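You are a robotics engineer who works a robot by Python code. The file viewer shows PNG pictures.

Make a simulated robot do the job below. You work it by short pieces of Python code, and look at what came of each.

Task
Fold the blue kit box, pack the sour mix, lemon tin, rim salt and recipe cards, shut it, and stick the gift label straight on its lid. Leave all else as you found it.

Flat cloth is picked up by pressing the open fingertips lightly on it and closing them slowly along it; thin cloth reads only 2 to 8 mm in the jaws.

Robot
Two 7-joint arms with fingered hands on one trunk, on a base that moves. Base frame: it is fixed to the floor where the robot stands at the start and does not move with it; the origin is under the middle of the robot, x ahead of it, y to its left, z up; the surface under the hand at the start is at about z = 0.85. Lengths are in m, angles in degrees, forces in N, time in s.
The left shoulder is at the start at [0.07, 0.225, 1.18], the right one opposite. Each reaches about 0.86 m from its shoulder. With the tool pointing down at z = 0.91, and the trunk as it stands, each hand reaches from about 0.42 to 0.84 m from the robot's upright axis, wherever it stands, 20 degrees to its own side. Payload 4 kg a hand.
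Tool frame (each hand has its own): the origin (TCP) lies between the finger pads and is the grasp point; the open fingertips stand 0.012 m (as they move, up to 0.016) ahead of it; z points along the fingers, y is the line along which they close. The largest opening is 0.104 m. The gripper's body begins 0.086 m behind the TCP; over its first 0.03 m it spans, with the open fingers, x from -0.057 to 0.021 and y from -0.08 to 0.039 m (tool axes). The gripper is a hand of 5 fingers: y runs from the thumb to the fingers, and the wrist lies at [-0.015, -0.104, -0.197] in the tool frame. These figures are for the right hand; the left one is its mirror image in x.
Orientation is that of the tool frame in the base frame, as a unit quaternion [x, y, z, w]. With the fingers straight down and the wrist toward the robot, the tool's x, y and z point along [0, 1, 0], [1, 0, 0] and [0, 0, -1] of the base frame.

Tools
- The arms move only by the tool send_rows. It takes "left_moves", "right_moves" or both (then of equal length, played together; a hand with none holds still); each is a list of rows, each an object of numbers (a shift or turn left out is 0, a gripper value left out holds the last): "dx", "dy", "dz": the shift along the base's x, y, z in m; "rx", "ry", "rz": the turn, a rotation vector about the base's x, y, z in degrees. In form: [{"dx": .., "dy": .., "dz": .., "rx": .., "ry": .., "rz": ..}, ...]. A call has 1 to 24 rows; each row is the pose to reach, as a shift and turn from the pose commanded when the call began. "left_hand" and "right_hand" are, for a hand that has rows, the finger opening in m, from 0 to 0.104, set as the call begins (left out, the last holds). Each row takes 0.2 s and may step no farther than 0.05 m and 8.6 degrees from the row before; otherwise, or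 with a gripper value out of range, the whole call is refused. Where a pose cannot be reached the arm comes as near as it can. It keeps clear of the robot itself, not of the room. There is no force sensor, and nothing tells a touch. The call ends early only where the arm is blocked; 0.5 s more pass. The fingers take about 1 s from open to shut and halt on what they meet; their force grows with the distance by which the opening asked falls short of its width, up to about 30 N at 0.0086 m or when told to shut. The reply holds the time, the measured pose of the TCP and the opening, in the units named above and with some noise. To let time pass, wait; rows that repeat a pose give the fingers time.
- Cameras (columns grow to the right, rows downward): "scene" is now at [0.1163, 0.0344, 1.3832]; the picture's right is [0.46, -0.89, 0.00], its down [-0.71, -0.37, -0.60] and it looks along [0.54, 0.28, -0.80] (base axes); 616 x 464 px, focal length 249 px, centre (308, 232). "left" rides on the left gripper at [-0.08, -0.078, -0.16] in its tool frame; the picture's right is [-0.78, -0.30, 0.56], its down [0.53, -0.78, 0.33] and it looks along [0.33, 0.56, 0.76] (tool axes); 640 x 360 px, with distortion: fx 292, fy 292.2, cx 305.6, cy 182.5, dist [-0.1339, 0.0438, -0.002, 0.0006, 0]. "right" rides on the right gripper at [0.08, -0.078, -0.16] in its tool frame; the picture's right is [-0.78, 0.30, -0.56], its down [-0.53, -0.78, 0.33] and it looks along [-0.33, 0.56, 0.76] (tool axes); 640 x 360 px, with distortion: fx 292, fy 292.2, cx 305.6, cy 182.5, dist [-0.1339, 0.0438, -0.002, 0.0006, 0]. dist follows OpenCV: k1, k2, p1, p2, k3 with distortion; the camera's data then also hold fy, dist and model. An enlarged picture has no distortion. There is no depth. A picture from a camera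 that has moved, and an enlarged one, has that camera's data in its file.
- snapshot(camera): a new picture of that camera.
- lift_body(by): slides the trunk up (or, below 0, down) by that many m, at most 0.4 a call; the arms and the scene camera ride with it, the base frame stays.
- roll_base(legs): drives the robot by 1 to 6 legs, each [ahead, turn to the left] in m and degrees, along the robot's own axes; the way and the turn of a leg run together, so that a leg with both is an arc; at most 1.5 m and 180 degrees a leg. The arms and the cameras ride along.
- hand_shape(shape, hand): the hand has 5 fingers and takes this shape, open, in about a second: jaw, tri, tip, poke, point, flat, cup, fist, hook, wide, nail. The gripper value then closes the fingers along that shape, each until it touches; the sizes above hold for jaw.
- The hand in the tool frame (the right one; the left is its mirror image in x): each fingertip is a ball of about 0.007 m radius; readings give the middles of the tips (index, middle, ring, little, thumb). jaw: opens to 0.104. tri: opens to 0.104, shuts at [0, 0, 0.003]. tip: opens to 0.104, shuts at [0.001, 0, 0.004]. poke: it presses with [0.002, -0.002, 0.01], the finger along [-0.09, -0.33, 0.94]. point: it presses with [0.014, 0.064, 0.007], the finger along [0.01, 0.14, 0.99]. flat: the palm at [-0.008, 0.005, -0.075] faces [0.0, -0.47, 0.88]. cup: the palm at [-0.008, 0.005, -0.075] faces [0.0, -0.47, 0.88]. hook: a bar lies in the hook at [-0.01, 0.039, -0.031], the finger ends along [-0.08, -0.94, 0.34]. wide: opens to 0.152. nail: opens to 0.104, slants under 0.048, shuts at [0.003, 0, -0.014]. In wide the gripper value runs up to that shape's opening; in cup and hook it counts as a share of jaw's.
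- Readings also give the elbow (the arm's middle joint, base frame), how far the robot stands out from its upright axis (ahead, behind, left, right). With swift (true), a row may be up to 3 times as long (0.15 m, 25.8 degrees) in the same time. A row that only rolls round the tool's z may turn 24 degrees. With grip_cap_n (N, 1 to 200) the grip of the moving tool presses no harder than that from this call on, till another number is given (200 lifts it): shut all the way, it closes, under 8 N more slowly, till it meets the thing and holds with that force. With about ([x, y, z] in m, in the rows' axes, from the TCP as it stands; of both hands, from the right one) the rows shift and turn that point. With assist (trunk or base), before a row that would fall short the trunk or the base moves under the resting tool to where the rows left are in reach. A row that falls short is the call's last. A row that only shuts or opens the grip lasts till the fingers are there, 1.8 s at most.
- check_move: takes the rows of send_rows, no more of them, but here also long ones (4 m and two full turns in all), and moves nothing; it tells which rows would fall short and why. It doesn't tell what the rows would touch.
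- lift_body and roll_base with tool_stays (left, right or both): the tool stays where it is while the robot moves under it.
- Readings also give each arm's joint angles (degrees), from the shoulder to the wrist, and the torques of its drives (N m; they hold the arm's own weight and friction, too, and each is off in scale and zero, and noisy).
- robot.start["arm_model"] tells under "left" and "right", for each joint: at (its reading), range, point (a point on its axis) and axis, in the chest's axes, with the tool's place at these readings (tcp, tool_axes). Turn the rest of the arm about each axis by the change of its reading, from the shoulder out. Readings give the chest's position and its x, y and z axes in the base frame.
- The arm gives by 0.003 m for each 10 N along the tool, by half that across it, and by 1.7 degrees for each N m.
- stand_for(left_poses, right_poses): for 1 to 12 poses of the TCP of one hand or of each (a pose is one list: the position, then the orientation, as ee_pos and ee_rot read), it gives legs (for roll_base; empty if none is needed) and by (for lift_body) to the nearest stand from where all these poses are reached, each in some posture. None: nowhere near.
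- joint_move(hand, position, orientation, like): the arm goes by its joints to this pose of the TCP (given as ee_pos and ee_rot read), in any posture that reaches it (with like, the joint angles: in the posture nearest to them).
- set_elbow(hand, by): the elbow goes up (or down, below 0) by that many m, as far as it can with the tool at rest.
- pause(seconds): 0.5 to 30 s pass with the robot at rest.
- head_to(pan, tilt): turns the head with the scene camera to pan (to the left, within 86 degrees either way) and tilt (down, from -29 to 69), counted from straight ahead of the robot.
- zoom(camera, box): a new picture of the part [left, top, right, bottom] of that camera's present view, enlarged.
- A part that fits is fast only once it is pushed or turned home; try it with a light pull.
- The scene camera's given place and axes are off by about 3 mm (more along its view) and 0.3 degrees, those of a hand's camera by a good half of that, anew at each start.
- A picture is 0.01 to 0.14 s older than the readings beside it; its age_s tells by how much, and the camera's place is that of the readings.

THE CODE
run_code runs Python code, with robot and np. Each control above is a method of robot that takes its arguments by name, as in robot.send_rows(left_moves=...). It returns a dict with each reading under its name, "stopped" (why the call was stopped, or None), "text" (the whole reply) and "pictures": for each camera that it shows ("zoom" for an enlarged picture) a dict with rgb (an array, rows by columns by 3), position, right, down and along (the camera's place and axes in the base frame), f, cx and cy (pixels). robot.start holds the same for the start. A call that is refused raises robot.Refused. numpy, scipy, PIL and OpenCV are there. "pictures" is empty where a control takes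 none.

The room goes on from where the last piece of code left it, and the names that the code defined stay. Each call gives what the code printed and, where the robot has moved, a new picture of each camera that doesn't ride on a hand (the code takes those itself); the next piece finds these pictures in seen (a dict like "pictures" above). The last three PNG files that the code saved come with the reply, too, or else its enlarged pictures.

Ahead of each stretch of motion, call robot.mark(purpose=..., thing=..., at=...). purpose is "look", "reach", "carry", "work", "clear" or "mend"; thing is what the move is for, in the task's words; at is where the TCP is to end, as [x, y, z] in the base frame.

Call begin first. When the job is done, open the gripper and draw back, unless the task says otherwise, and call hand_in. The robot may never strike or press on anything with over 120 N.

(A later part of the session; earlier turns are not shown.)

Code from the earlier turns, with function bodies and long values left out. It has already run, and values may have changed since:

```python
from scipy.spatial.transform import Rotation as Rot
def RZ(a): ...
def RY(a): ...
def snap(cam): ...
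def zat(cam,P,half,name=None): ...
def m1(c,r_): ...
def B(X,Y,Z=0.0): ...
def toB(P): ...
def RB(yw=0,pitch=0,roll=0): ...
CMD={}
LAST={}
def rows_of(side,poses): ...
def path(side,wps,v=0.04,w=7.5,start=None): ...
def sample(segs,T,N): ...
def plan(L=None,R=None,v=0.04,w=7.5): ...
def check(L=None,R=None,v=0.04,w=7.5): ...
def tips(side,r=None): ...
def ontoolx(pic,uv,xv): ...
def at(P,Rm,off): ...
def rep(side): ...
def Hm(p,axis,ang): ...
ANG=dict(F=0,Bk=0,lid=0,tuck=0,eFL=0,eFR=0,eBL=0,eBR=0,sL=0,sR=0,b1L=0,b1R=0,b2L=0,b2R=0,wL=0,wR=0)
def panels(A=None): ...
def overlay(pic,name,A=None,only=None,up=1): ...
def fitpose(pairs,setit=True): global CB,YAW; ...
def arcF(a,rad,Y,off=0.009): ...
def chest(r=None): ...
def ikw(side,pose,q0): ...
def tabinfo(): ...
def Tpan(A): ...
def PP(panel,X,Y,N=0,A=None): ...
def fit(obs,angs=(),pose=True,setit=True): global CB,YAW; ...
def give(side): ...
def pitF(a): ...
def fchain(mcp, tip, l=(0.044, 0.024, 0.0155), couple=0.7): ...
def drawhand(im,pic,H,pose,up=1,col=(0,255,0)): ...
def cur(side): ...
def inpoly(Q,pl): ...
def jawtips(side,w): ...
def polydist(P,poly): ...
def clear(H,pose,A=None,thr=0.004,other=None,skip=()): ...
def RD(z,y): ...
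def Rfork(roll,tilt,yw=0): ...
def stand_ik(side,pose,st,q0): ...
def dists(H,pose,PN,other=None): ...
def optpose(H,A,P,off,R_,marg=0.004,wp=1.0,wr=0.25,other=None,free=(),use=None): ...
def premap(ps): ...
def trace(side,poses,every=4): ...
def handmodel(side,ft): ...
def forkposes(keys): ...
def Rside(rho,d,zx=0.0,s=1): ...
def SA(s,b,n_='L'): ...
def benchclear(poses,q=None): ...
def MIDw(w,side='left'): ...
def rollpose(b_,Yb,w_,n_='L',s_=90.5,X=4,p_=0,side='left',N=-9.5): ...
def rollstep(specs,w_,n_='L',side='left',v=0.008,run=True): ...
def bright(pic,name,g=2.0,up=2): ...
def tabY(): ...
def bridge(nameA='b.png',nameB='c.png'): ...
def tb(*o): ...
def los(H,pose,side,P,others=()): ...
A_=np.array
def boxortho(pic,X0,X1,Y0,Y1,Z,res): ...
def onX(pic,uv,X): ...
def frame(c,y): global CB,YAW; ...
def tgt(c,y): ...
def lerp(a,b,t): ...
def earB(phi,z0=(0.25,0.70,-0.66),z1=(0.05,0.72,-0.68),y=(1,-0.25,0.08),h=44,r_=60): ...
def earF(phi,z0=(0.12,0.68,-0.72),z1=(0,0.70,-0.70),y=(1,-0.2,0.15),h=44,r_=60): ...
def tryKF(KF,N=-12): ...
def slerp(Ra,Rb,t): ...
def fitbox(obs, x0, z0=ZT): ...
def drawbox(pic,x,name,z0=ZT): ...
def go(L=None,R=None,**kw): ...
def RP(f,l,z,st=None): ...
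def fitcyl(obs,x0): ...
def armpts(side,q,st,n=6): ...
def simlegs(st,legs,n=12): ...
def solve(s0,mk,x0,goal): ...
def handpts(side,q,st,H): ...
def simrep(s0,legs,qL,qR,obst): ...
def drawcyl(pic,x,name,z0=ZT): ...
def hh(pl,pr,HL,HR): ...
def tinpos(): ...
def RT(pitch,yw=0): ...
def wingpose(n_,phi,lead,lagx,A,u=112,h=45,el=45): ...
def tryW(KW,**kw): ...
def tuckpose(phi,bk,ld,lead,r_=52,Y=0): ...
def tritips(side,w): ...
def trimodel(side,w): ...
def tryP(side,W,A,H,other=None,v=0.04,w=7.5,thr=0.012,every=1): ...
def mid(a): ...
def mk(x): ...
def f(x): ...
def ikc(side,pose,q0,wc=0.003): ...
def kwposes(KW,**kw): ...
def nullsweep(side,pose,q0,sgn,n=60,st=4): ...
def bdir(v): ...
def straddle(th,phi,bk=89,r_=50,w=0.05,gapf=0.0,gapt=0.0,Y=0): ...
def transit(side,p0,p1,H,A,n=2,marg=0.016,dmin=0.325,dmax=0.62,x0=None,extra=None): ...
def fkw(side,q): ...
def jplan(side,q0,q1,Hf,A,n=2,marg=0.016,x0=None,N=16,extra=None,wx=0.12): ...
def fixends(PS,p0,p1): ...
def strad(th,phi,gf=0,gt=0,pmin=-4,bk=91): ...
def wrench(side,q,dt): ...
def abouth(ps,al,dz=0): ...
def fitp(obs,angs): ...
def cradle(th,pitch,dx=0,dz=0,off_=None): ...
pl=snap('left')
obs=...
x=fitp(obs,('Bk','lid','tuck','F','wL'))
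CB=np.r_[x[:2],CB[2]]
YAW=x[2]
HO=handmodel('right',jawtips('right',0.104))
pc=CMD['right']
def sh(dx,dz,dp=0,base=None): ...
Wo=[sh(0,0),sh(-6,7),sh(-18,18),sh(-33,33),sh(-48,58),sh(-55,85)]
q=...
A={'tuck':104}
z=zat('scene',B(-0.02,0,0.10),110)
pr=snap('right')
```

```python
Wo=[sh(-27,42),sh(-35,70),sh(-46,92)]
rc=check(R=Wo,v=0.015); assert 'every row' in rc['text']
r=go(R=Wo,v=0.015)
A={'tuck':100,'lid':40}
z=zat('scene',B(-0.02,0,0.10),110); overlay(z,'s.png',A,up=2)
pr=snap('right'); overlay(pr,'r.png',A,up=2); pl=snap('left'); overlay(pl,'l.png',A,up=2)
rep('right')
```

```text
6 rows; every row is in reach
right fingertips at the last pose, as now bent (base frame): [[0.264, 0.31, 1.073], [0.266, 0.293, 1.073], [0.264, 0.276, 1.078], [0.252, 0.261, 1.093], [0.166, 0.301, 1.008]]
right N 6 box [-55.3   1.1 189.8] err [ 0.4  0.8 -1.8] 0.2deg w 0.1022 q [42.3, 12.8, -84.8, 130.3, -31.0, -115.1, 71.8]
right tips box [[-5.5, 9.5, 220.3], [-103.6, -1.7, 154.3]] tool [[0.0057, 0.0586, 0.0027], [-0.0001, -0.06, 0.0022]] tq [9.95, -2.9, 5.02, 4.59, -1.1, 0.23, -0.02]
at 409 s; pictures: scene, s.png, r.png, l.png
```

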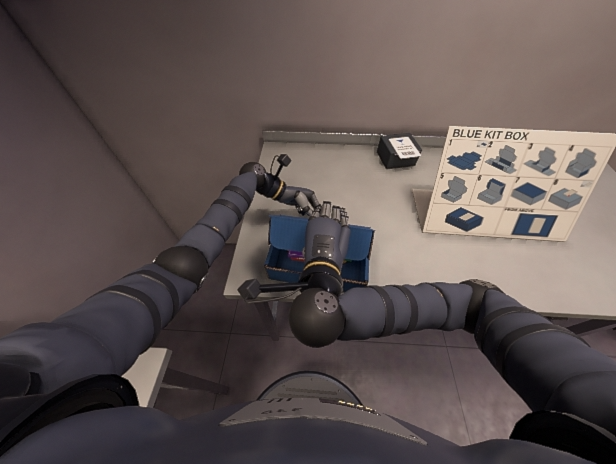

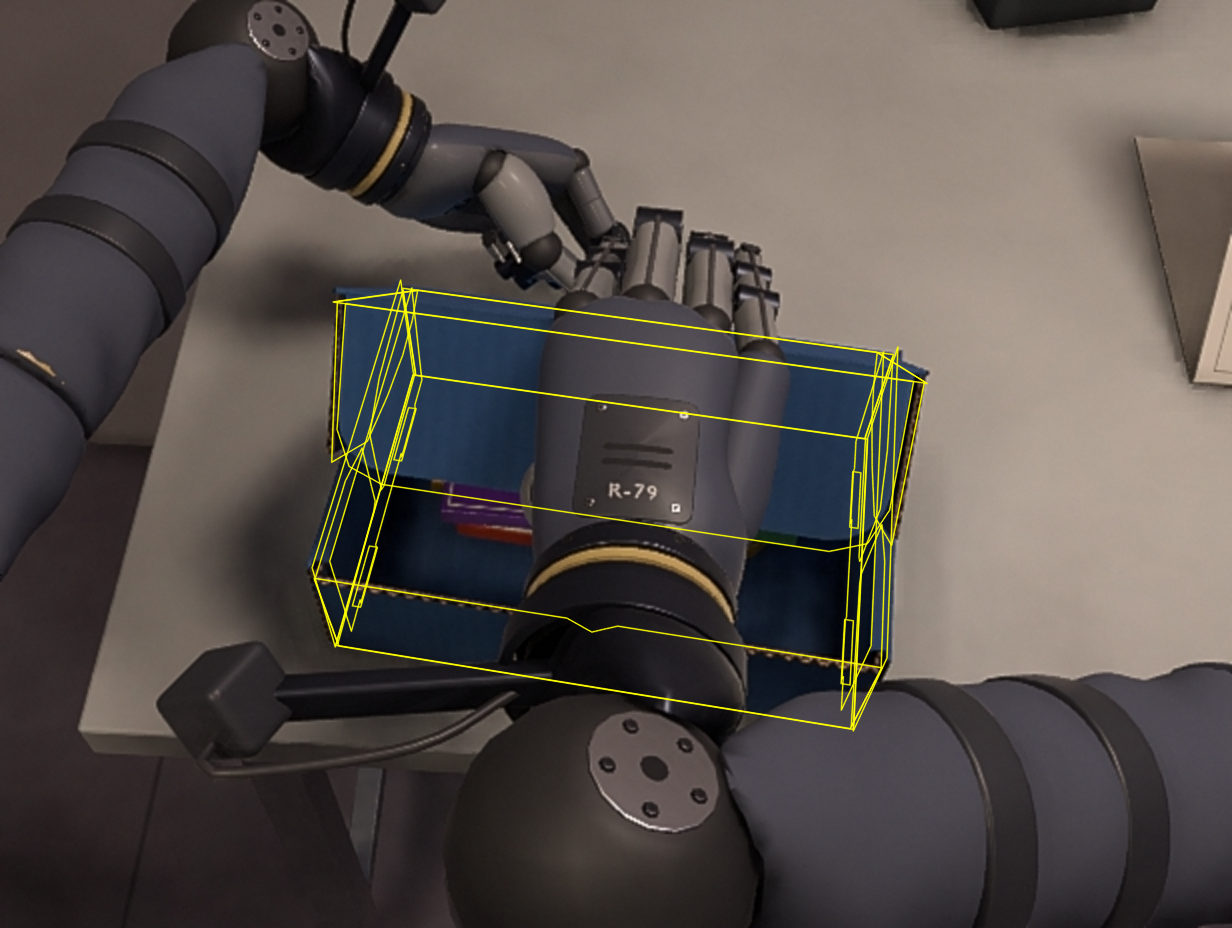

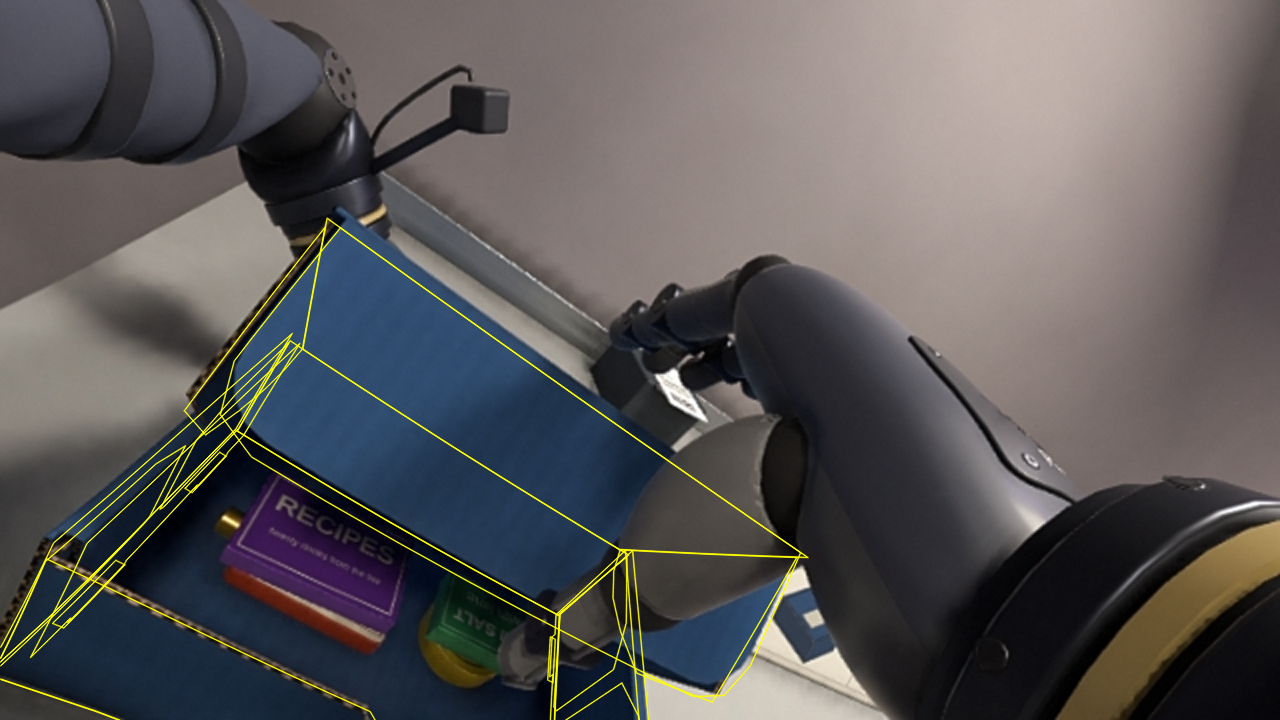

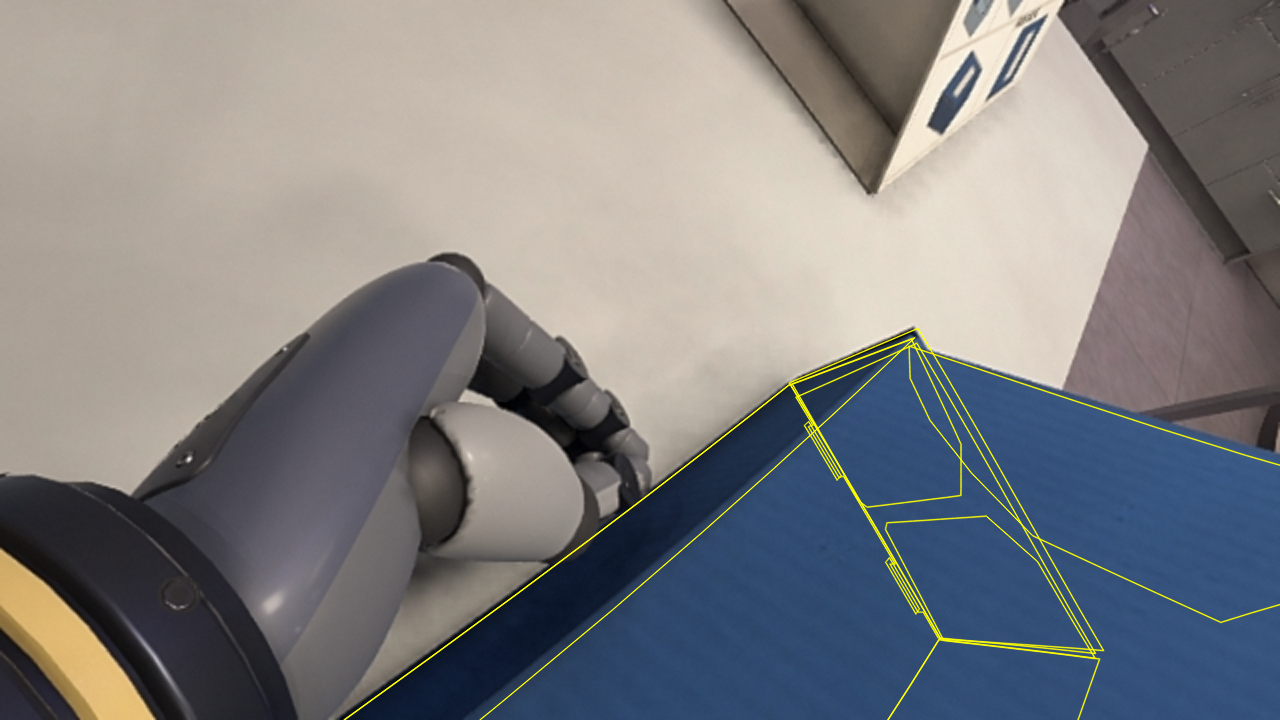

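```python
ANG.update(lid=38.5,tuck=100)
obs=[(z,A_([335,290])/2,'lid',(320,115)),(z,A_([927,372])/2,'lid',(320,-115)),(z,A_([405,289])/2,'Bk',(160,123)),(z,A_([893,352])/2,'Bk',(160,-123)),(z,A_([316,579])/2,'F',(-160,123)),(z,A_([336,645])/2,'base',(-82.2,124.5)),(z,A_([882,668])/2,'F',(-160,-123)),
(pr,A_([337,208])/2,'lid',(320,115)),(pr,A_([190,401])/2,'wL',(289.3,184)),(pl,A_([791,383])/2,'base',(82.2,-124.5)),(pl,A_([908,338])/2,'Bk',(160,-123)),(pr,A_([268,445])/2,'tuck',(392.6,90)),(z,A_([385,476])/2,'tuck',(392.6,90)),(z,A_([832,540])/2,'tuck',(392.6,-90)),(pr,A_([716,694])/2,'tuck',(392.6,-90))]
fit(obs,('Bk','lid','tuck','F','wL'))
Hm_=handmodel('right',jawtips('right',0.035))
for c_,r_,n_ in zip(*Hm_):
    if n_[0] in 't' or n_[0]=='i': print(n_,np.round(c_*1000),round(r_*1000,1))
```

```text
pose [ 0.2695  0.2997 -1.411 ] {'Bk': np.float64(91.0), 'lid': np.float64(38.7), 'tuck': np.float64(93.7), 'F': np.float64(86.9), 'wL': np.float64(88.1)} res [ 0.7 -0.4  1.4 -1.3 -0.6 -0.3  0.5  0.9  0.   0.2  0.6  0.8  0.6 -0.2
  0.5  0.8  0.6 -0.9 -1.3  0.1  1.7 -1.2 -2.1 -0.6 -2.2  0.9  1.   2.1
 -1.5 -1.3]
i1 [ 10.  22. -71.] 10.5
i1 [ 10.  26. -63.] 10.4
i1 [  9.  29. -55.] 10.3
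i1 [  9.  33. -47.] 10.2
i1 [  9.  37. -39.] 10.1
i1 [  9.  40. -31.] 10.0
i2 [  9.  40. -31.] 10.0
i2 [  8.  38. -23.] 9.7
i2 [  8.  37. -15.] 9.3
i2 [ 7. 35. -8.] 9.0
i3 [ 7. 35. -8.] 8.5
i3 [ 6. 24.  4.] 7.5
t1 [  4. -30. -92.] 18.0
t1 [  4. -31. -84.] 17.4
t1 [  3. -32. -76.] 16.8
t1 [  3. -34. -68.] 16.2
t1 [  3. -35. -60.] 15.6
t1 [  2. -36. -52.] 15.0
t2 [  2. -36. -52.] 11.0
t2 [  2. -36. -44.] 10.8
t2 [  2. -35. -36.] 10.5
t2 [  1. -35. -28.] 10.2
t2 [  1. -35. -20.] 10.0
t3 [  1. -35. -20.] 9.5
t3 [  1. -32. -12.] 9.0
t3 [  0. -29.  -5.] 8.5
t3 [  0. -26.   3.] 8.0
at 409 s; pictures: none, as the robot has not moved
```

```python
ANG.update(tuck=96)
def lever(pitch,w,rf=8,gap=0.0,yw=12,Y=-12,A=None):
    A=A or {}; n_=Tpan(A)['tuck'][:3,2]; nW=RZ(YAW)@n_
    Rm=RB(0,pitch); Rm=Rot.from_rotvec(np.radians(yw)*A_([0,0,1.0])).as_matrix()@Rm
    return at(PP('tuck',320+rf,Y,-(8.6+gap),A),Rm,[-0.003,0.007+w/2,0.004])
for yw in (0,12,22):
    q=LAST['r']['right_joint angles']
    for pitch,w_,rf,gap in ((45,0.104,2,14),(60,0.104,6,10),(72,0.104,8,6),(72,0.05,8,1),(72,0.0,8,0),(60,0.0,8,0)):
        A={} if w_>0.01 else {'tuck':50 if pitch>65 else 40}
        ps=lever(pitch,w_,rf,gap,yw,A=A); q,e=ikw('right',ps,q); H=handmodel('right',jawtips('right',max(w_,0.003)))
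        print(yw,pitch,w_,np.round(toB(ps[0])*1000),np.round(q).astype(int),round(e,1),clear(H,ps,A,0.014))
```

```text
0 45 0.104 [-83.  -9. 176.] [  31   14  -91  129  -56 -111   71] 0.0 
0 60 0.104 [-72.  -9. 161.] [  33   17  -99  118  -69 -108   82] 0.0 tuck:i3=10 tuck:m3=10 lid:i3=11 lid:m3=11
0 72 0.104 [-59.  -9. 151.] [  34   17 -103  108  -79 -108   89] 0.0 tuck:i3=6 tuck:m3=6 lid:i3=8 lid:m3=8 F:t3=9 tuck:r3=10 lid:r3=12 F:t2=13
0 72 0.05 [-47.  -9. 173.] [  36   17 -101  111  -77 -107   87] 0.0 tuck:t2=0 tuck:t3=0 tuck:m3=1 tuck:i3=1 lid:i3=4 lid:m3=4 tuck:r3=5 lid:r3=8
0 72 0.0 [-35.  -9. 204.] [  39   18  -99  115  -74 -105   83] 0.0 tuck:t1=-7 tuck:t2=-3 tuck:t3=-2 tuck:m3=2 tuck:i3=2 lid:i3=4 lid:m3=4 tuck:r3=4
0 60 0.0 [-35.  -9. 207.] [  39   17  -93  123  -62 -106   77] 0.0 tuck:t1=-9 tuck:t2=-5 tuck:t3=-2 tuck:m3=2 tuck:i3=2 lid:i3=4 lid:m3=4 tuck:r3=4
12 45 0.104 [-83. -18. 176.] [  40   24  -98  136  -47 -104   79] 0.0 lid:m3=13 tuck:m3=13
12 60 0.104 [-72. -16. 161.] [  40   25 -106  125  -65 -101   89] 0.0 tuck:m3=9 lid:m3=10 lid:r3=11 tuck:r3=11 tuck:i3=12 lid:i3=13
12 72 0.104 [-60. -14. 151.] [  41   24 -110  114  -76 -101   98] 0.0 tuck:m3=5 lid:r3=7 lid:m3=7 tuck:r3=7 F:t3=8 tuck:i3=8 lid:i3=10 F:t2=13
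12 72 0.05 [-48. -12. 173.] [  43   24 -108  117  -74 -100   96] 0.0 tuck:t2=0 tuck:t3=0 tuck:m3=0 tuck:r3=2 lid:r3=3 lid:m3=3 tuck:i3=3 lid:i3=6
12 72 0.0 [-36. -10. 204.] [  46   25 -106  121  -71  -99   92] 0.0 tuck:t1=-7 tuck:t2=-3 tuck:t3=-2 tuck:m3=2 tuck:i3=2 lid:m3=3 tuck:r3=4 lid:r3=5
12 60 0.0 [-35. -11. 207.] [  47   26 -101  128  -56  -99   86] 0.0 tuck:t1=-9 tuck:t2=-5 tuck:t3=-2 tuck:i3=1 tuck:m3=2 lid:m3=4 lid:i3=5 tuck:r3=5
22 45 0.104 [-81. -26. 176.] [ 42  34 -98 140 -44 -89  82] 0.0 lid:r3=12 lid:m3=12 tuck:r3=12 tuck:m3=12
22 60 0.104 [-71. -22. 161.] [  40   34 -105  128  -66  -86   95] 0.0 lid:r3=8 tuck:r3=8 tuck:m3=8 lid:m3=9 tuck:i3=13
22 72 0.104 [-59. -17. 151.] [  40   32 -108  117  -80  -89  105] 0.0 tuck:r3=3 lid:r3=4 tuck:m3=4 lid:m3=5 F:t3=9 tuck:i3=9 tuck:r2=11 F:t2=12
22 72 0.05 [-48. -14. 173.] [  42   32 -107  120  -77  -87  103] 0.0 tuck:r3=-2 lid:r3=-1 tuck:t2=-1 tuck:t3=-1 tuck:m3=-1 lid:m3=1 tuck:i3=4 tuck:l3=7
22 72 0.0 [-36. -11. 204.] [  45   33 -104  124  -73  -86   99] 0.0 tuck:t1=-8 tuck:t2=-3 tuck:t3=-2 tuck:m3=2 tuck:i3=2 lid:m3=3 lid:r3=4 tuck:r3=4
22 60 0.0 [-35. -12. 207.] [  48   34 -101  132  -56  -85   91] 0.0 tuck:t1=-10 tuck:t2=-6 tuck:t3=-2 tuck:i3=1 tuck:m3=2 lid:m3=3 lid:r3=6 lid:i3=6
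at 409 s; pictures: none, as the robot has not moved
```

```python
Wl=[lever(46,0.08,0,15,4),lever(60,0.08,5,11,7),lever(73,0.08,8,7,8)]
H8=handmodel('right',jawtips('right',0.08)); P=tryP('right',Wl,{},H8,thr=0.014)
L50=lever(73,0.052,8,1,8)
rc=check(R=Wl+[L50]); assert 'every row' in rc['text']
robot.mark(purpose='mend',thing='tuck flap of the blue kit box',at=L50[0].tolist())
r=go(R=Wl,rh=0.08,grip_cap_n=200)
r=go(R=[L50],rh=0.052,v=0.007)
z=zat('scene',B(-0.02,0,0.12),110); overlay(z,'s.png',up=2)
pr=snap('right'); overlay(pr,'r.png',up=2)
def tk():
    for t_ in tips('right')[[0,1,2,4]]:
        v=np.r_[toB(t_)*1000,1]; print(np.round(v[:3]),'tuck',np.round((np.linalg.inv(Tpan({})['tuck'])@v)[:3]-[320,0,0],1))
rep('right'); tk()
```

```text
0 [-66.  -6. 189.] [  37   15  -88  131  -43 -111   71] 0.0 brd 0.362 lid:i3=8 lid:m3=8 tuck:i3=8 tuck:m3=8 lid:r3=12 tuck:r3=12
1 [-73. -12. 185.] [  37   18  -94  131  -52 -109   75] 0.0 brd 0.365 
2 [-70. -12. 179.] [  38   20  -98  128  -59 -106   79] 0.0 brd 0.364 lid:m3=13 tuck:m3=13 lid:i3=14 tuck:i3=14
3 [-66. -12. 172.] [  38   22 -102  124  -65 -104   84] 0.0 brd 0.363 lid:m3=11 tuck:m3=11 tuck:i3=12 lid:r3=13 lid:i3=13 tuck:r3=13
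4 [-61. -12. 167.] [  38   22 -105  119  -71 -103   89] 0.0 brd 0.362 tuck:m3=9 lid:m3=10 tuck:i3=10 tuck:r3=11 lid:r3=12 lid:i3=12
5 [-56. -11. 162.] [  39   22 -107  113  -77 -103   94] 0.0 brd 0.360 tuck:m3=7 lid:m3=8 tuck:i3=8 tuck:r3=9 lid:r3=10 lid:i3=10
6 rows; every row is in reach
right fingertips at the last pose, as now bent (base frame): [[0.241, 0.298, 1.078], [0.244, 0.282, 1.078], [0.243, 0.264, 1.081], [0.226, 0.247, 1.083], [0.207, 0.288, 0.965]]
right N 6 box [-55.1 -10.7 161.6] err [ 0.8  0.7 -0.7] 0.3deg w 0.0811 q [30.3, 23.6, -97.9, 112.9, -83.0, -94.5, 92.5]
right N 2 box [-48.1 -10.9 171.5] err [-0.5  0.  -0. ] 0.2deg w 0.0581 q [31.3, 23.9, -96.7, 114.2, -81.5, -93.5, 91.5]
right tips box [[-35.8, -3.0, 202.4], [-54.0, -12.3, 136.1]] tool [[0.006, 0.0335, 0.0037], [-0.0005, -0.0356, 0.0045]] tq [7.99, -0.45, 4.36, 4.86, -0.96, 0.01, -0.04]
[-36.  -3. 202.] tuck [  9.   -3.  -11.4]
[-32. -19. 204.] tuck [  5.4 -19.1  -9.7]
[-33. -37. 204.] tuck [  6.4 -37.2 -10.3]
[-54. -12. 136.] tuck [ 69.2 -12.3  21.9]
at 412 s; pictures: scene, s.png, r.png
```

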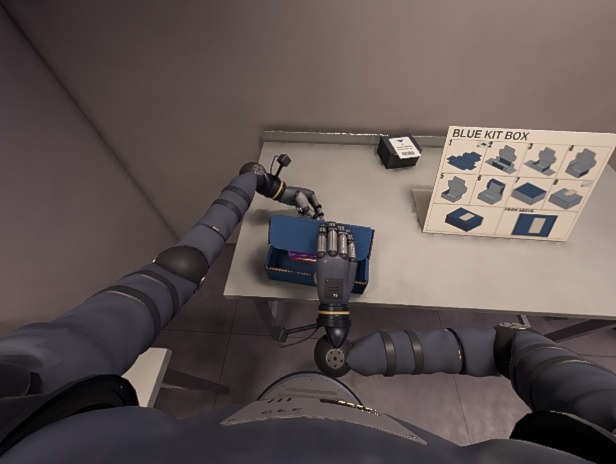

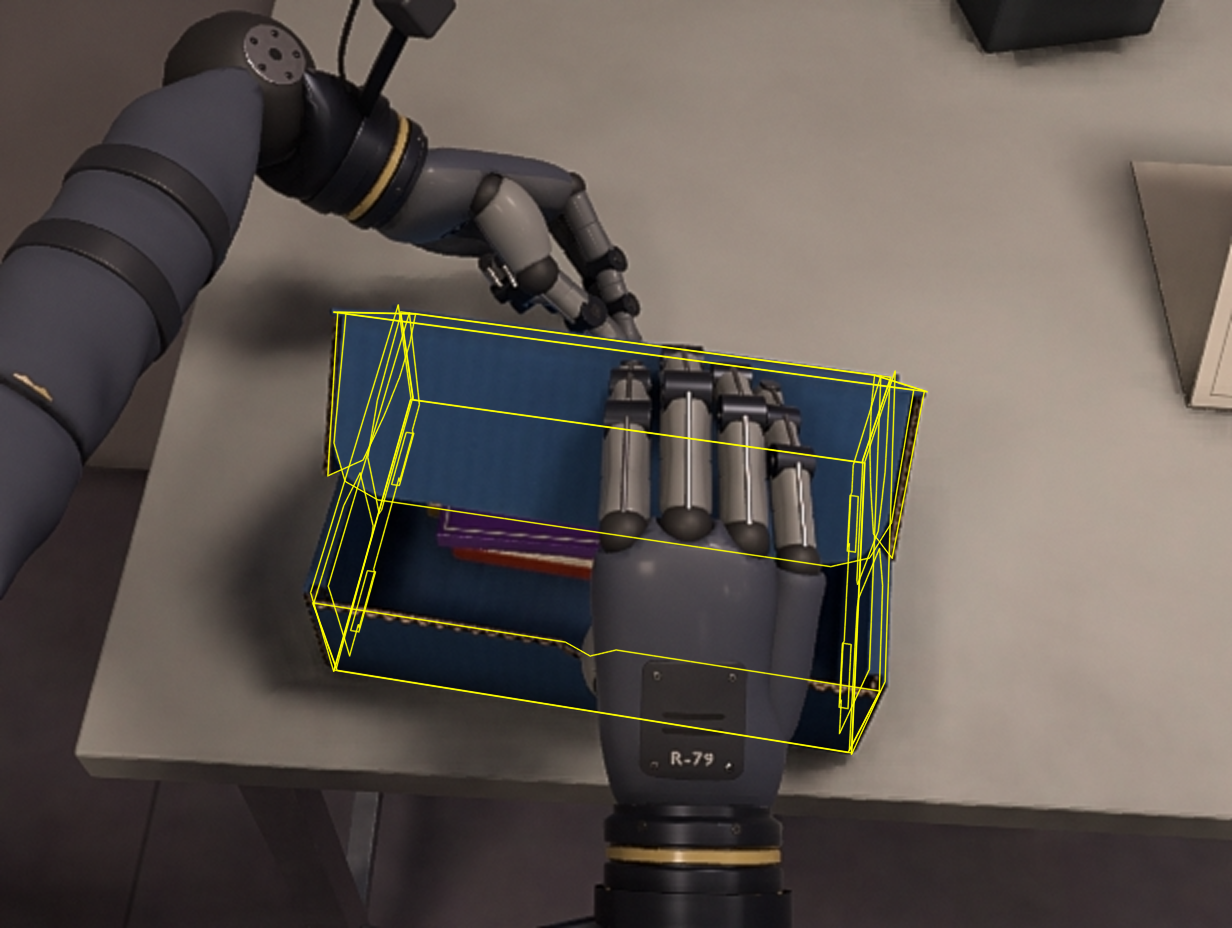

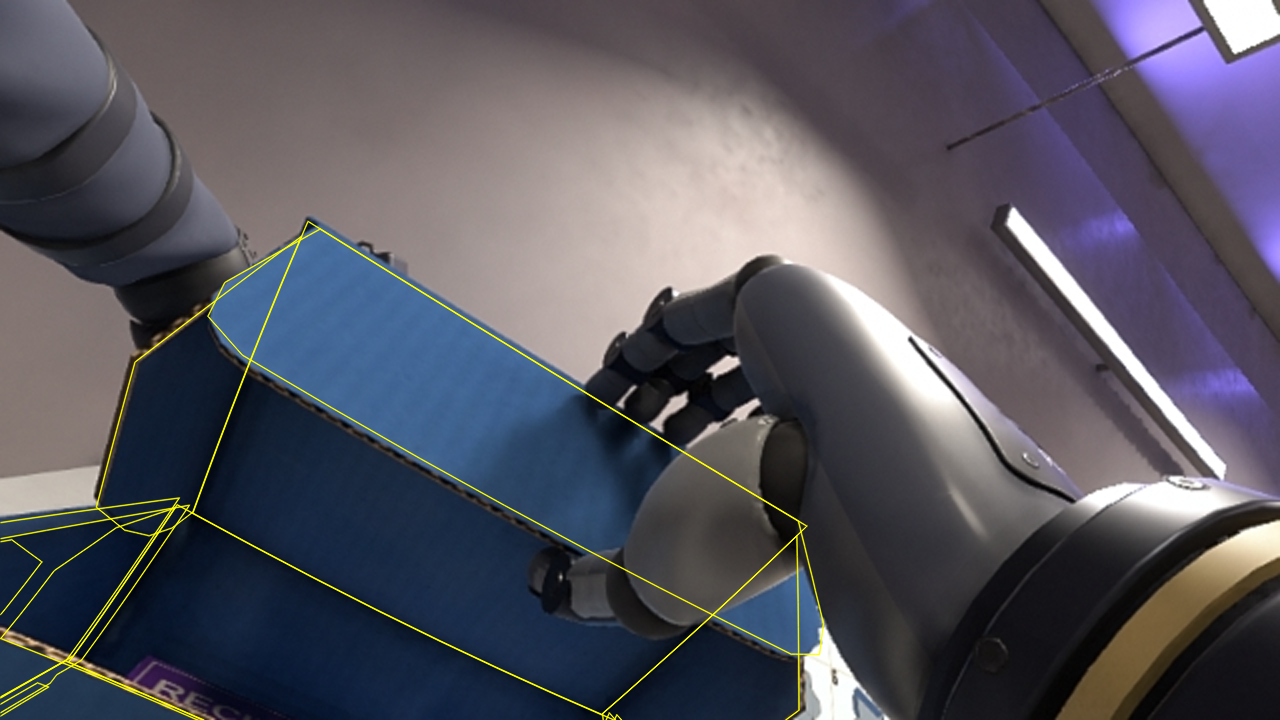

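```python
pc=CMD['right']; yv=pc[1][:,1]
p1=(pc[0]+yv*0.009,pc[1])
r=go(R=[(p1[0],p1[1],0.005)],rh=0.024)
A={'tuck':80}
z=zat('scene',B(-0.02,0,0.12),110); overlay(z,'s.png',A,up=2)
pr=snap('right'); overlay(pr,'r.png',A,up=2); pl=snap('left'); overlay(pl,'l.png',A,up=2)
rep('right'); ANG.update(A); tk()
```

```text
right N 2 box [-45.  -10.3 180.7] err [-0.   0.2  0.6] 0.4deg w 0.0337 q [31.7, 24.0, -96.0, 115.4, -80.9, -93.1, 90.3]
right tips box [[-37.5, -3.1, 198.9], [-48.5, -9.3, 161.4]] tool [[0.006, 0.0199, 0.0028], [0.0015, -0.0194, 0.0024]] tq [7.87, 0.2, 2.88, 4.61, -0.46, -0.07, -0.01]
[-38.  -3. 199.] tuck [15.1 -3.1 -6.3]
[-32. -20. 205.] tuck [  7.3 -19.6  -8.6]
[-33. -37. 203.] tuck [  9.6 -36.7  -7.5]
[-48.  -9. 161.] tuck [43.1 -9.3 20.9]
at 413 s; pictures: scene, s.png, r.png, l.png
```

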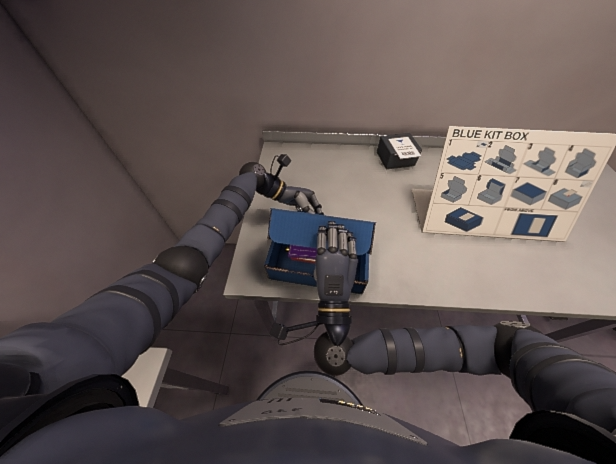

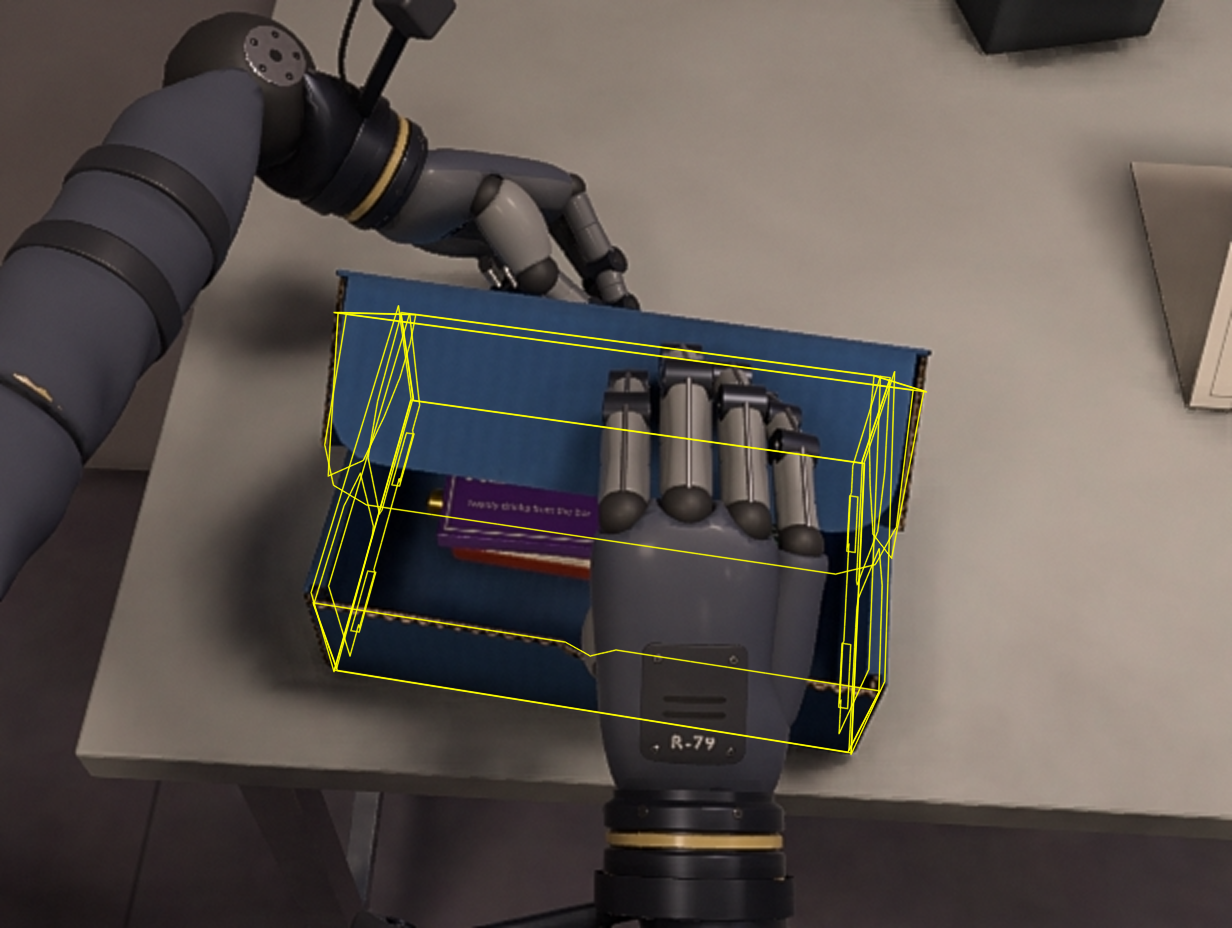

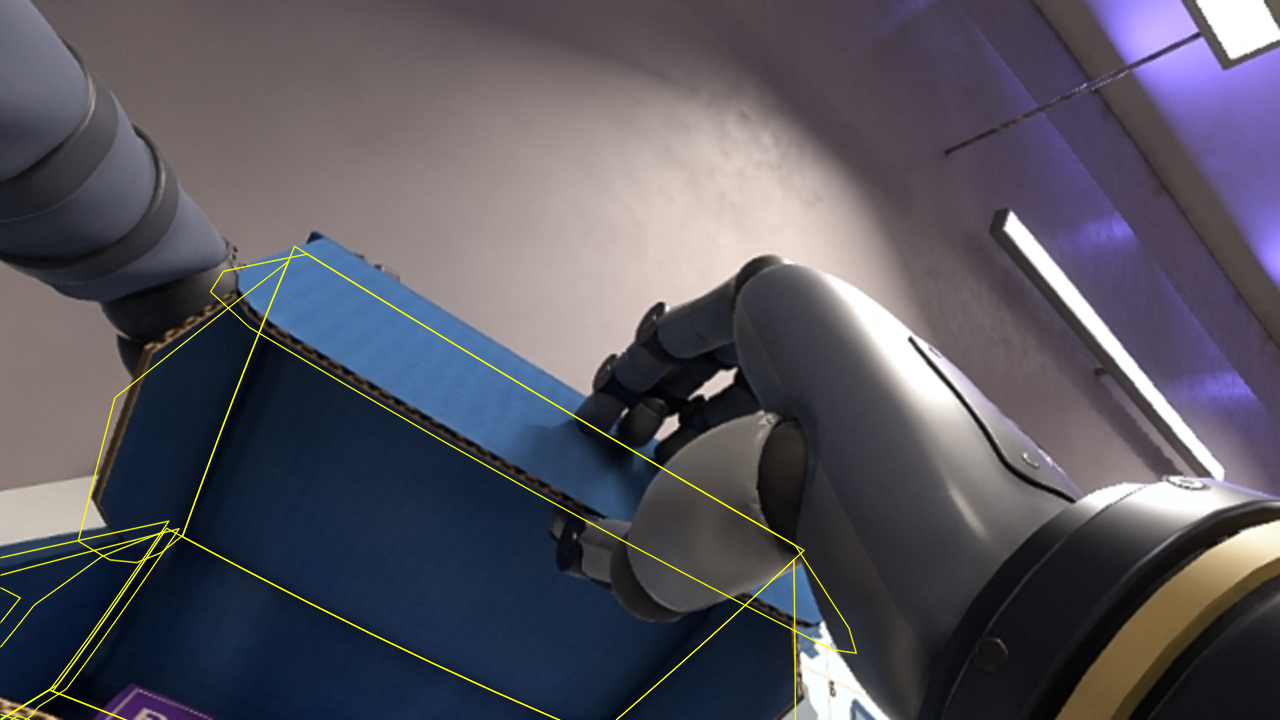

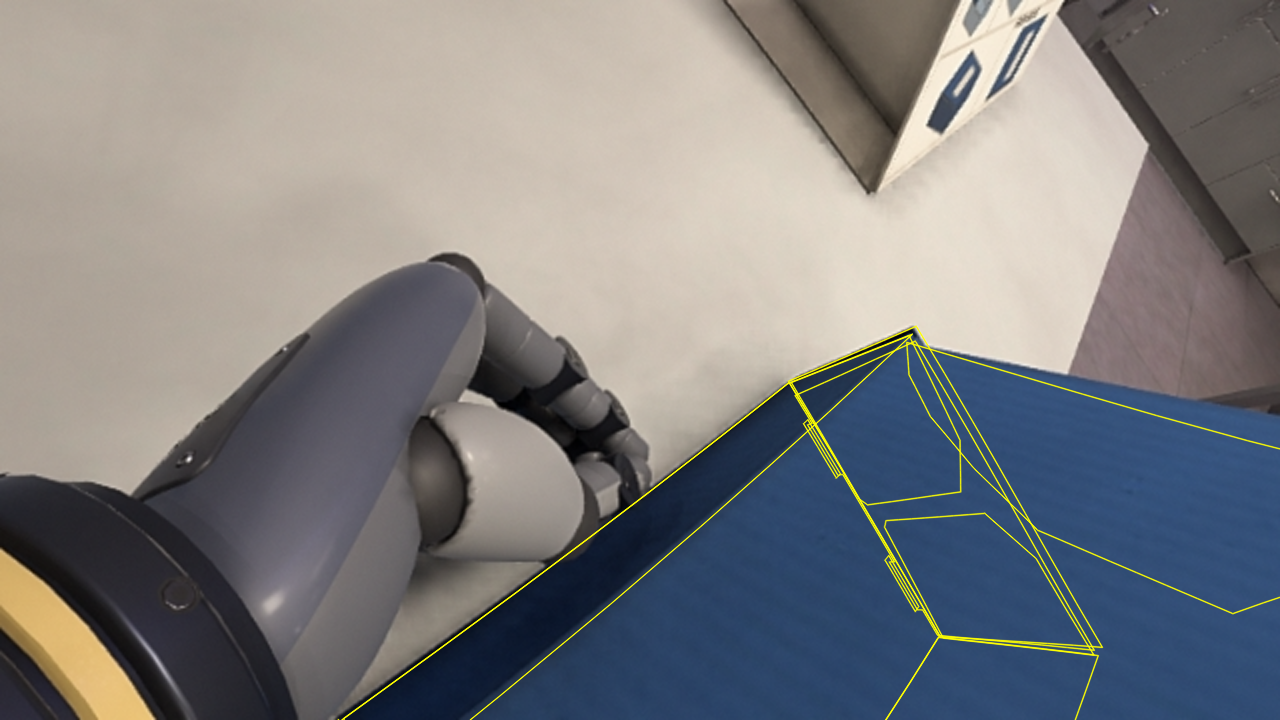

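```python
ANG.update(lid=33,tuck=88)
obs=[(z,A_([339,271])/2,'lid',(320,115)),(z,A_([930,352])/2,'lid',(320,-115)),(z,A_([313,603])/2,'F',(-160,123)),(z,A_([334,670])/2,'base',(-82.2,124.5)),(z,A_([881,692])/2,'F',(-160,-123)),(z,A_([851,752])/2,'base',(-82.2,-124.5)),
(pr,A_([312,234])/2,'lid',(320,115)),(pr,A_([147,346])/2,'wL',(289.3,184)),(pl,A_([791,382])/2,'base',(82.2,-124.5)),(pl,A_([908,337])/2,'Bk',(160,-123)),(pr,A_([268,324])/2,'tuck',(392.6,90)),(z,A_([380,465])/2,'tuck',(392.6,90)),(z,A_([838,531])/2,'tuck',(392.6,-90)),(pr,A_([800,621])/2,'tuck',(392.6,-90))]
fit(obs,('Bk','lid','tuck','wL')); tk()
overlay(pr,'r.png',up=2)
print(LAST['r']['right_fingertips'])
```

```text
pose [ 0.2695  0.3    -1.3421] {'Bk': np.float64(92.3), 'lid': np.float64(30.9), 'tuck': np.float64(91.6), 'wL': np.float64(85.3)} res [-0.4  0.3  0.6 -1.3 -0.2  0.4 -0.1  0.4 -1.2 -0.4 -0.5  0.4  1.3  1.4
 -0.8  1.3 -2.3  0.4  1.6  0.6  1.6  1.1 -2.2 -0.5  0.2 -0.2  0.7  0.9]
[-37.  -3. 199.] tuck [31.  -3.4 -6.1]
[-32. -20. 205.] tuck [ 23.1 -19.8  -7.8]
[-33. -37. 203.] tuck [ 25.5 -36.9  -6.9]
[-48. -10. 161.] tuck [61.4 -9.5 18.4]
[[0.006, 0.0199, 0.0028], [-0.0111, 0.0264, 0.0041], [-0.0278, 0.0233, 0.001], [-0.0426, 0.024, -0.0122], [0.0015, -0.0194, 0.0024]]
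at 413 s; pictures: r.png
```

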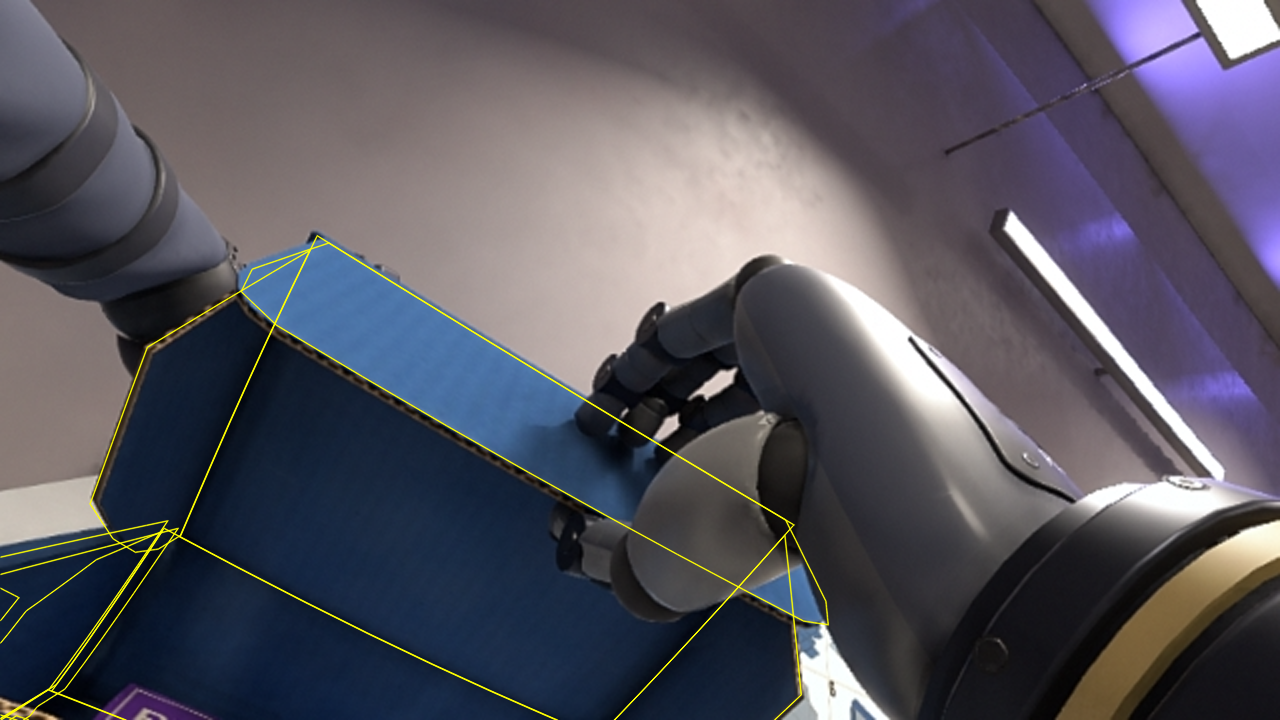

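```python
A0={'tuck':97}
def crook(pitch,cy,cz,yw=6,Y=-10,A=None,dz=0,dx=0):
    Rm=Rot.from_rotvec(np.radians(yw)*A_([0,0,1.0])).as_matrix()@RB(0,pitch)
    return at(PP('lid',320,Y,0,A or {})+RZ(YAW)@[dx,0,dz],Rm,[0,cy/1000,cz/1000])
H66=handmodel('right',jawtips('right',0.066))
for c_,r_,n_ in zip(*H66):
    if n_[0] in 'tm' : print(n_,np.round(c_*1000)[1:],round(r_*1000,1),end='; ')
print()
print('open here',clear(H66,CMD['right'],A0,0.012))
Wk=[crook(77,25,14,7),crook(81,26,3),crook(82,31,-8),crook(82,34,-14)]
q=LAST['r']['right_joint angles']
for ps in Wk:
    q,e=ikw('right',ps,q); print(np.round(toB(ps[0])*1000),np.round(q),round(e,1),clear(H66,ps,A0,0.012))
for w_ in (0.05,0.04,0.03):
    print(w_,clear(handmodel('right',jawtips('right',w_)),Wk[-1],A0,0.008))
for pt in (70,55,42):
    ps=crook(pt,28,-14); q,e=ikw('right',ps,q); A={'tuck':pt+38-90+57}
    print(pt,A,np.round(toB(ps[0])*1000),np.round(q),round(e,1),clear(handmodel('right',jawtips('right',0.036)),ps,A,0.008))
```

```text
m1 [ 24. -73.] 10.5; m1 [ 29. -65.] 10.4; m1 [ 34. -58.] 10.3; m1 [ 40. -50.] 10.2; m1 [ 45. -43.] 10.1; m1 [ 50. -35.] 10.0; m2 [ 50. -35.] 10.0; m2 [ 49. -26.] 9.7; m2 [ 49. -18.] 9.3; m2 [48. -9.] 9.0; m3 [48. -9.] 8.5; m3 [40.  4.] 7.5; t1 [-30. -92.] 18.0; t1 [-33. -84.] 17.4; t1 [-35. -76.] 16.8; t1 [-38. -68.] 16.2; t1 [-40. -60.] 15.6; t1 [-43. -52.] 15.0; t2 [-43. -52.] 11.0; t2 [-44. -44.] 10.8; t2 [-44. -36.] 10.5; t2 [-45. -28.] 10.2; t2 [-46. -20.] 10.0; t3 [-46. -20.] 9.5; t3 [-44.  -8.] 8.8; t3 [-41.   3.] 8.0; 
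open here tuck:m3=9 tuck:i3=10 tuck:r3=11 lid:m3=12
[-28. -12. 190.] [ 34.  24. -95. 113. -82. -93.  92.] 0.0 tuck:t2=1 tuck:t3=6 tuck:t1=8 lid:m3=9 tuck:m3=9 lid:i3=10 tuck:i3=10 lid:r3=12
[-16. -11. 186.] [ 34.  22. -95. 107. -85. -94.  96.] 0.0 tuck:t1=0 tuck:t2=3 lid:i3=6 lid:m3=6 tuck:m3=6 tuck:i3=6 lid:r3=7 tuck:r3=7
[ -5. -10. 180.] [ 35.  22. -95. 104. -86. -93.  98.] 0.0 tuck:t1=1 lid:l3=2 tuck:l3=2 lid:i2=6 lid:r2=6 lid:i3=6 tuck:i2=6 tuck:r2=6
[  1.  -9. 176.] [ 35.  22. -95. 103. -85. -93. 100.] 0.0 lid:l3=-2 tuck:l3=-2 tuck:t1=1 lid:i2=3 lid:r2=3 lid:i3=3 tuck:i2=3 tuck:r2=3
0.05 lid:l3=-7 tuck:l3=-5 lid:i2=-2 lid:r2=-2 lid:i3=-2 tuck:i2=-2 tuck:r2=-2 tuck:i3=-2
0.04 lid:l3=-7 lid:i2=-5 tuck:i2=-5 lid:m2=-4 lid:r2=-4 lid:r3=-4 lid:i3=-4 tuck:m2=-4
0.03 lid:i2=-8 tuck:i2=-8 lid:m2=-7 tuck:m2=-7 tuck:l2=-7 lid:r2=-6 lid:r3=-6 lid:i3=-6
70 {'tuck': 75} [ -5. -10. 181.] [ 35.  23. -92. 113. -73. -91.  91.] 0.0 lid:l3=-7 tuck:l3=-4 lid:i2=-1 lid:i3=-1 tuck:i2=-1 tuck:t1=-1 tuck:l2=-1 tuck:i3=-1
55 {'tuck': 60} [-13. -10. 181.] [ 35.  23. -87. 123. -56. -93.  80.] 0.0 lid:l3=-7 lid:i3=-5 tuck:l3=-5 lid:m3=-3 lid:r3=-3 lid:i2=-2 tuck:i2=-1 tuck:t1=-1
42 {'tuck': 47} [-20. -11. 183.] [ 36.  21. -81. 128. -39. -97.  72.] 0.0 lid:m3=-8 lid:i3=-8 lid:l3=-7 lid:r3=-6 tuck:l3=-6 lid:i2=-3 tuck:i2=-2 tuck:t1=-1
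at 413 s; pictures: none, as the robot has not moved
```

```python
Wk=[crook(80,25,14,7),crook(85,26,3),crook(86,31,-8),crook(86,33,-14)]
for ps in Wk: print(np.round(toB(ps[0])*1000),clear(H66,ps,A0,0.008))
rc=check(R=Wk,v=0.01); assert 'every row' in rc['text']
r=go(R=[CMD['right']],rh=0.066)
r=go(R=Wk,v=0.012)
pr0=snap('right'); overlay(pr0,'r0.png',A0,up=2)
r=go(R=[CMD['right']],rh=0.038)
z=zat('scene',B(-0.02,0,0.12),110); overlay(z,'s.png',A0,up=2)
pr=snap('right'); overlay(pr,'r.png',A0,up=2); pl=snap('left')
rep('right'); print(LAST['r']['right_fingertips'])
```

```text
[-27. -12. 189.] tuck:t2=3 tuck:t1=7
[-14. -11. 186.] tuck:t1=2 lid:i3=6 lid:m3=6 tuck:t2=6 tuck:m3=6 tuck:i3=6 lid:r3=7 tuck:r3=7
[ -3.  -9. 180.] lid:l3=1 tuck:l3=1 tuck:t1=3 lid:i2=6 lid:r2=6 lid:i3=6 tuck:i2=6 tuck:r2=6
[  3.  -9. 178.] lid:l3=-1 tuck:l3=-1 tuck:t1=2 lid:i2=4 lid:r2=4 lid:l2=4 lid:i3=4 tuck:i2=4
6 rows; every row is in reach
right fingertips at the last pose, as now bent (base frame): [[0.277, 0.298, 1.048], [0.278, 0.281, 1.054], [0.278, 0.264, 1.051], [0.266, 0.248, 1.052], [0.273, 0.292, 1.012]]
right N 1 box [-44.5 -10.4 179.2] err [ 0.5  0.3 -0.9] 0.2deg w 0.0668 q [31.7, 24.0, -96.0, 115.3, -80.8, -93.1, 90.4]
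right N 5 box [  2.7  -9.7 178.8] err [-0.4 -0.9  1.1] 0.2deg w 0.0669 q [35.3, 21.1, -95.4, 99.5, -88.9, -94.4, 102.0]
right N 1 box [  3.2  -9.6 178.9] err [ 0.1 -0.8  1.2] 0.3deg w 0.0402 q [35.3, 21.1, -95.4, 99.7, -88.8, -94.3, 101.9]
right tips box [[8.9, -2.7, 206.4], [5.1, -11.3, 145.3]] tool [[0.0062, 0.0279, 0.0045], [-0.0019, -0.0334, 0.0039]] tq [9.09, -0.03, 3.81, 3.54, -0.36, -0.22, -0.13]
[[0.0062, 0.0279, 0.0045], [-0.0112, 0.0262, 0.0038], [-0.0281, 0.0265, 0.0006], [-0.0428, 0.0314, -0.0117], [-0.0019, -0.0334, 0.0039]]
at 417 s; pictures: scene, r0.png, s.png, r.png
```

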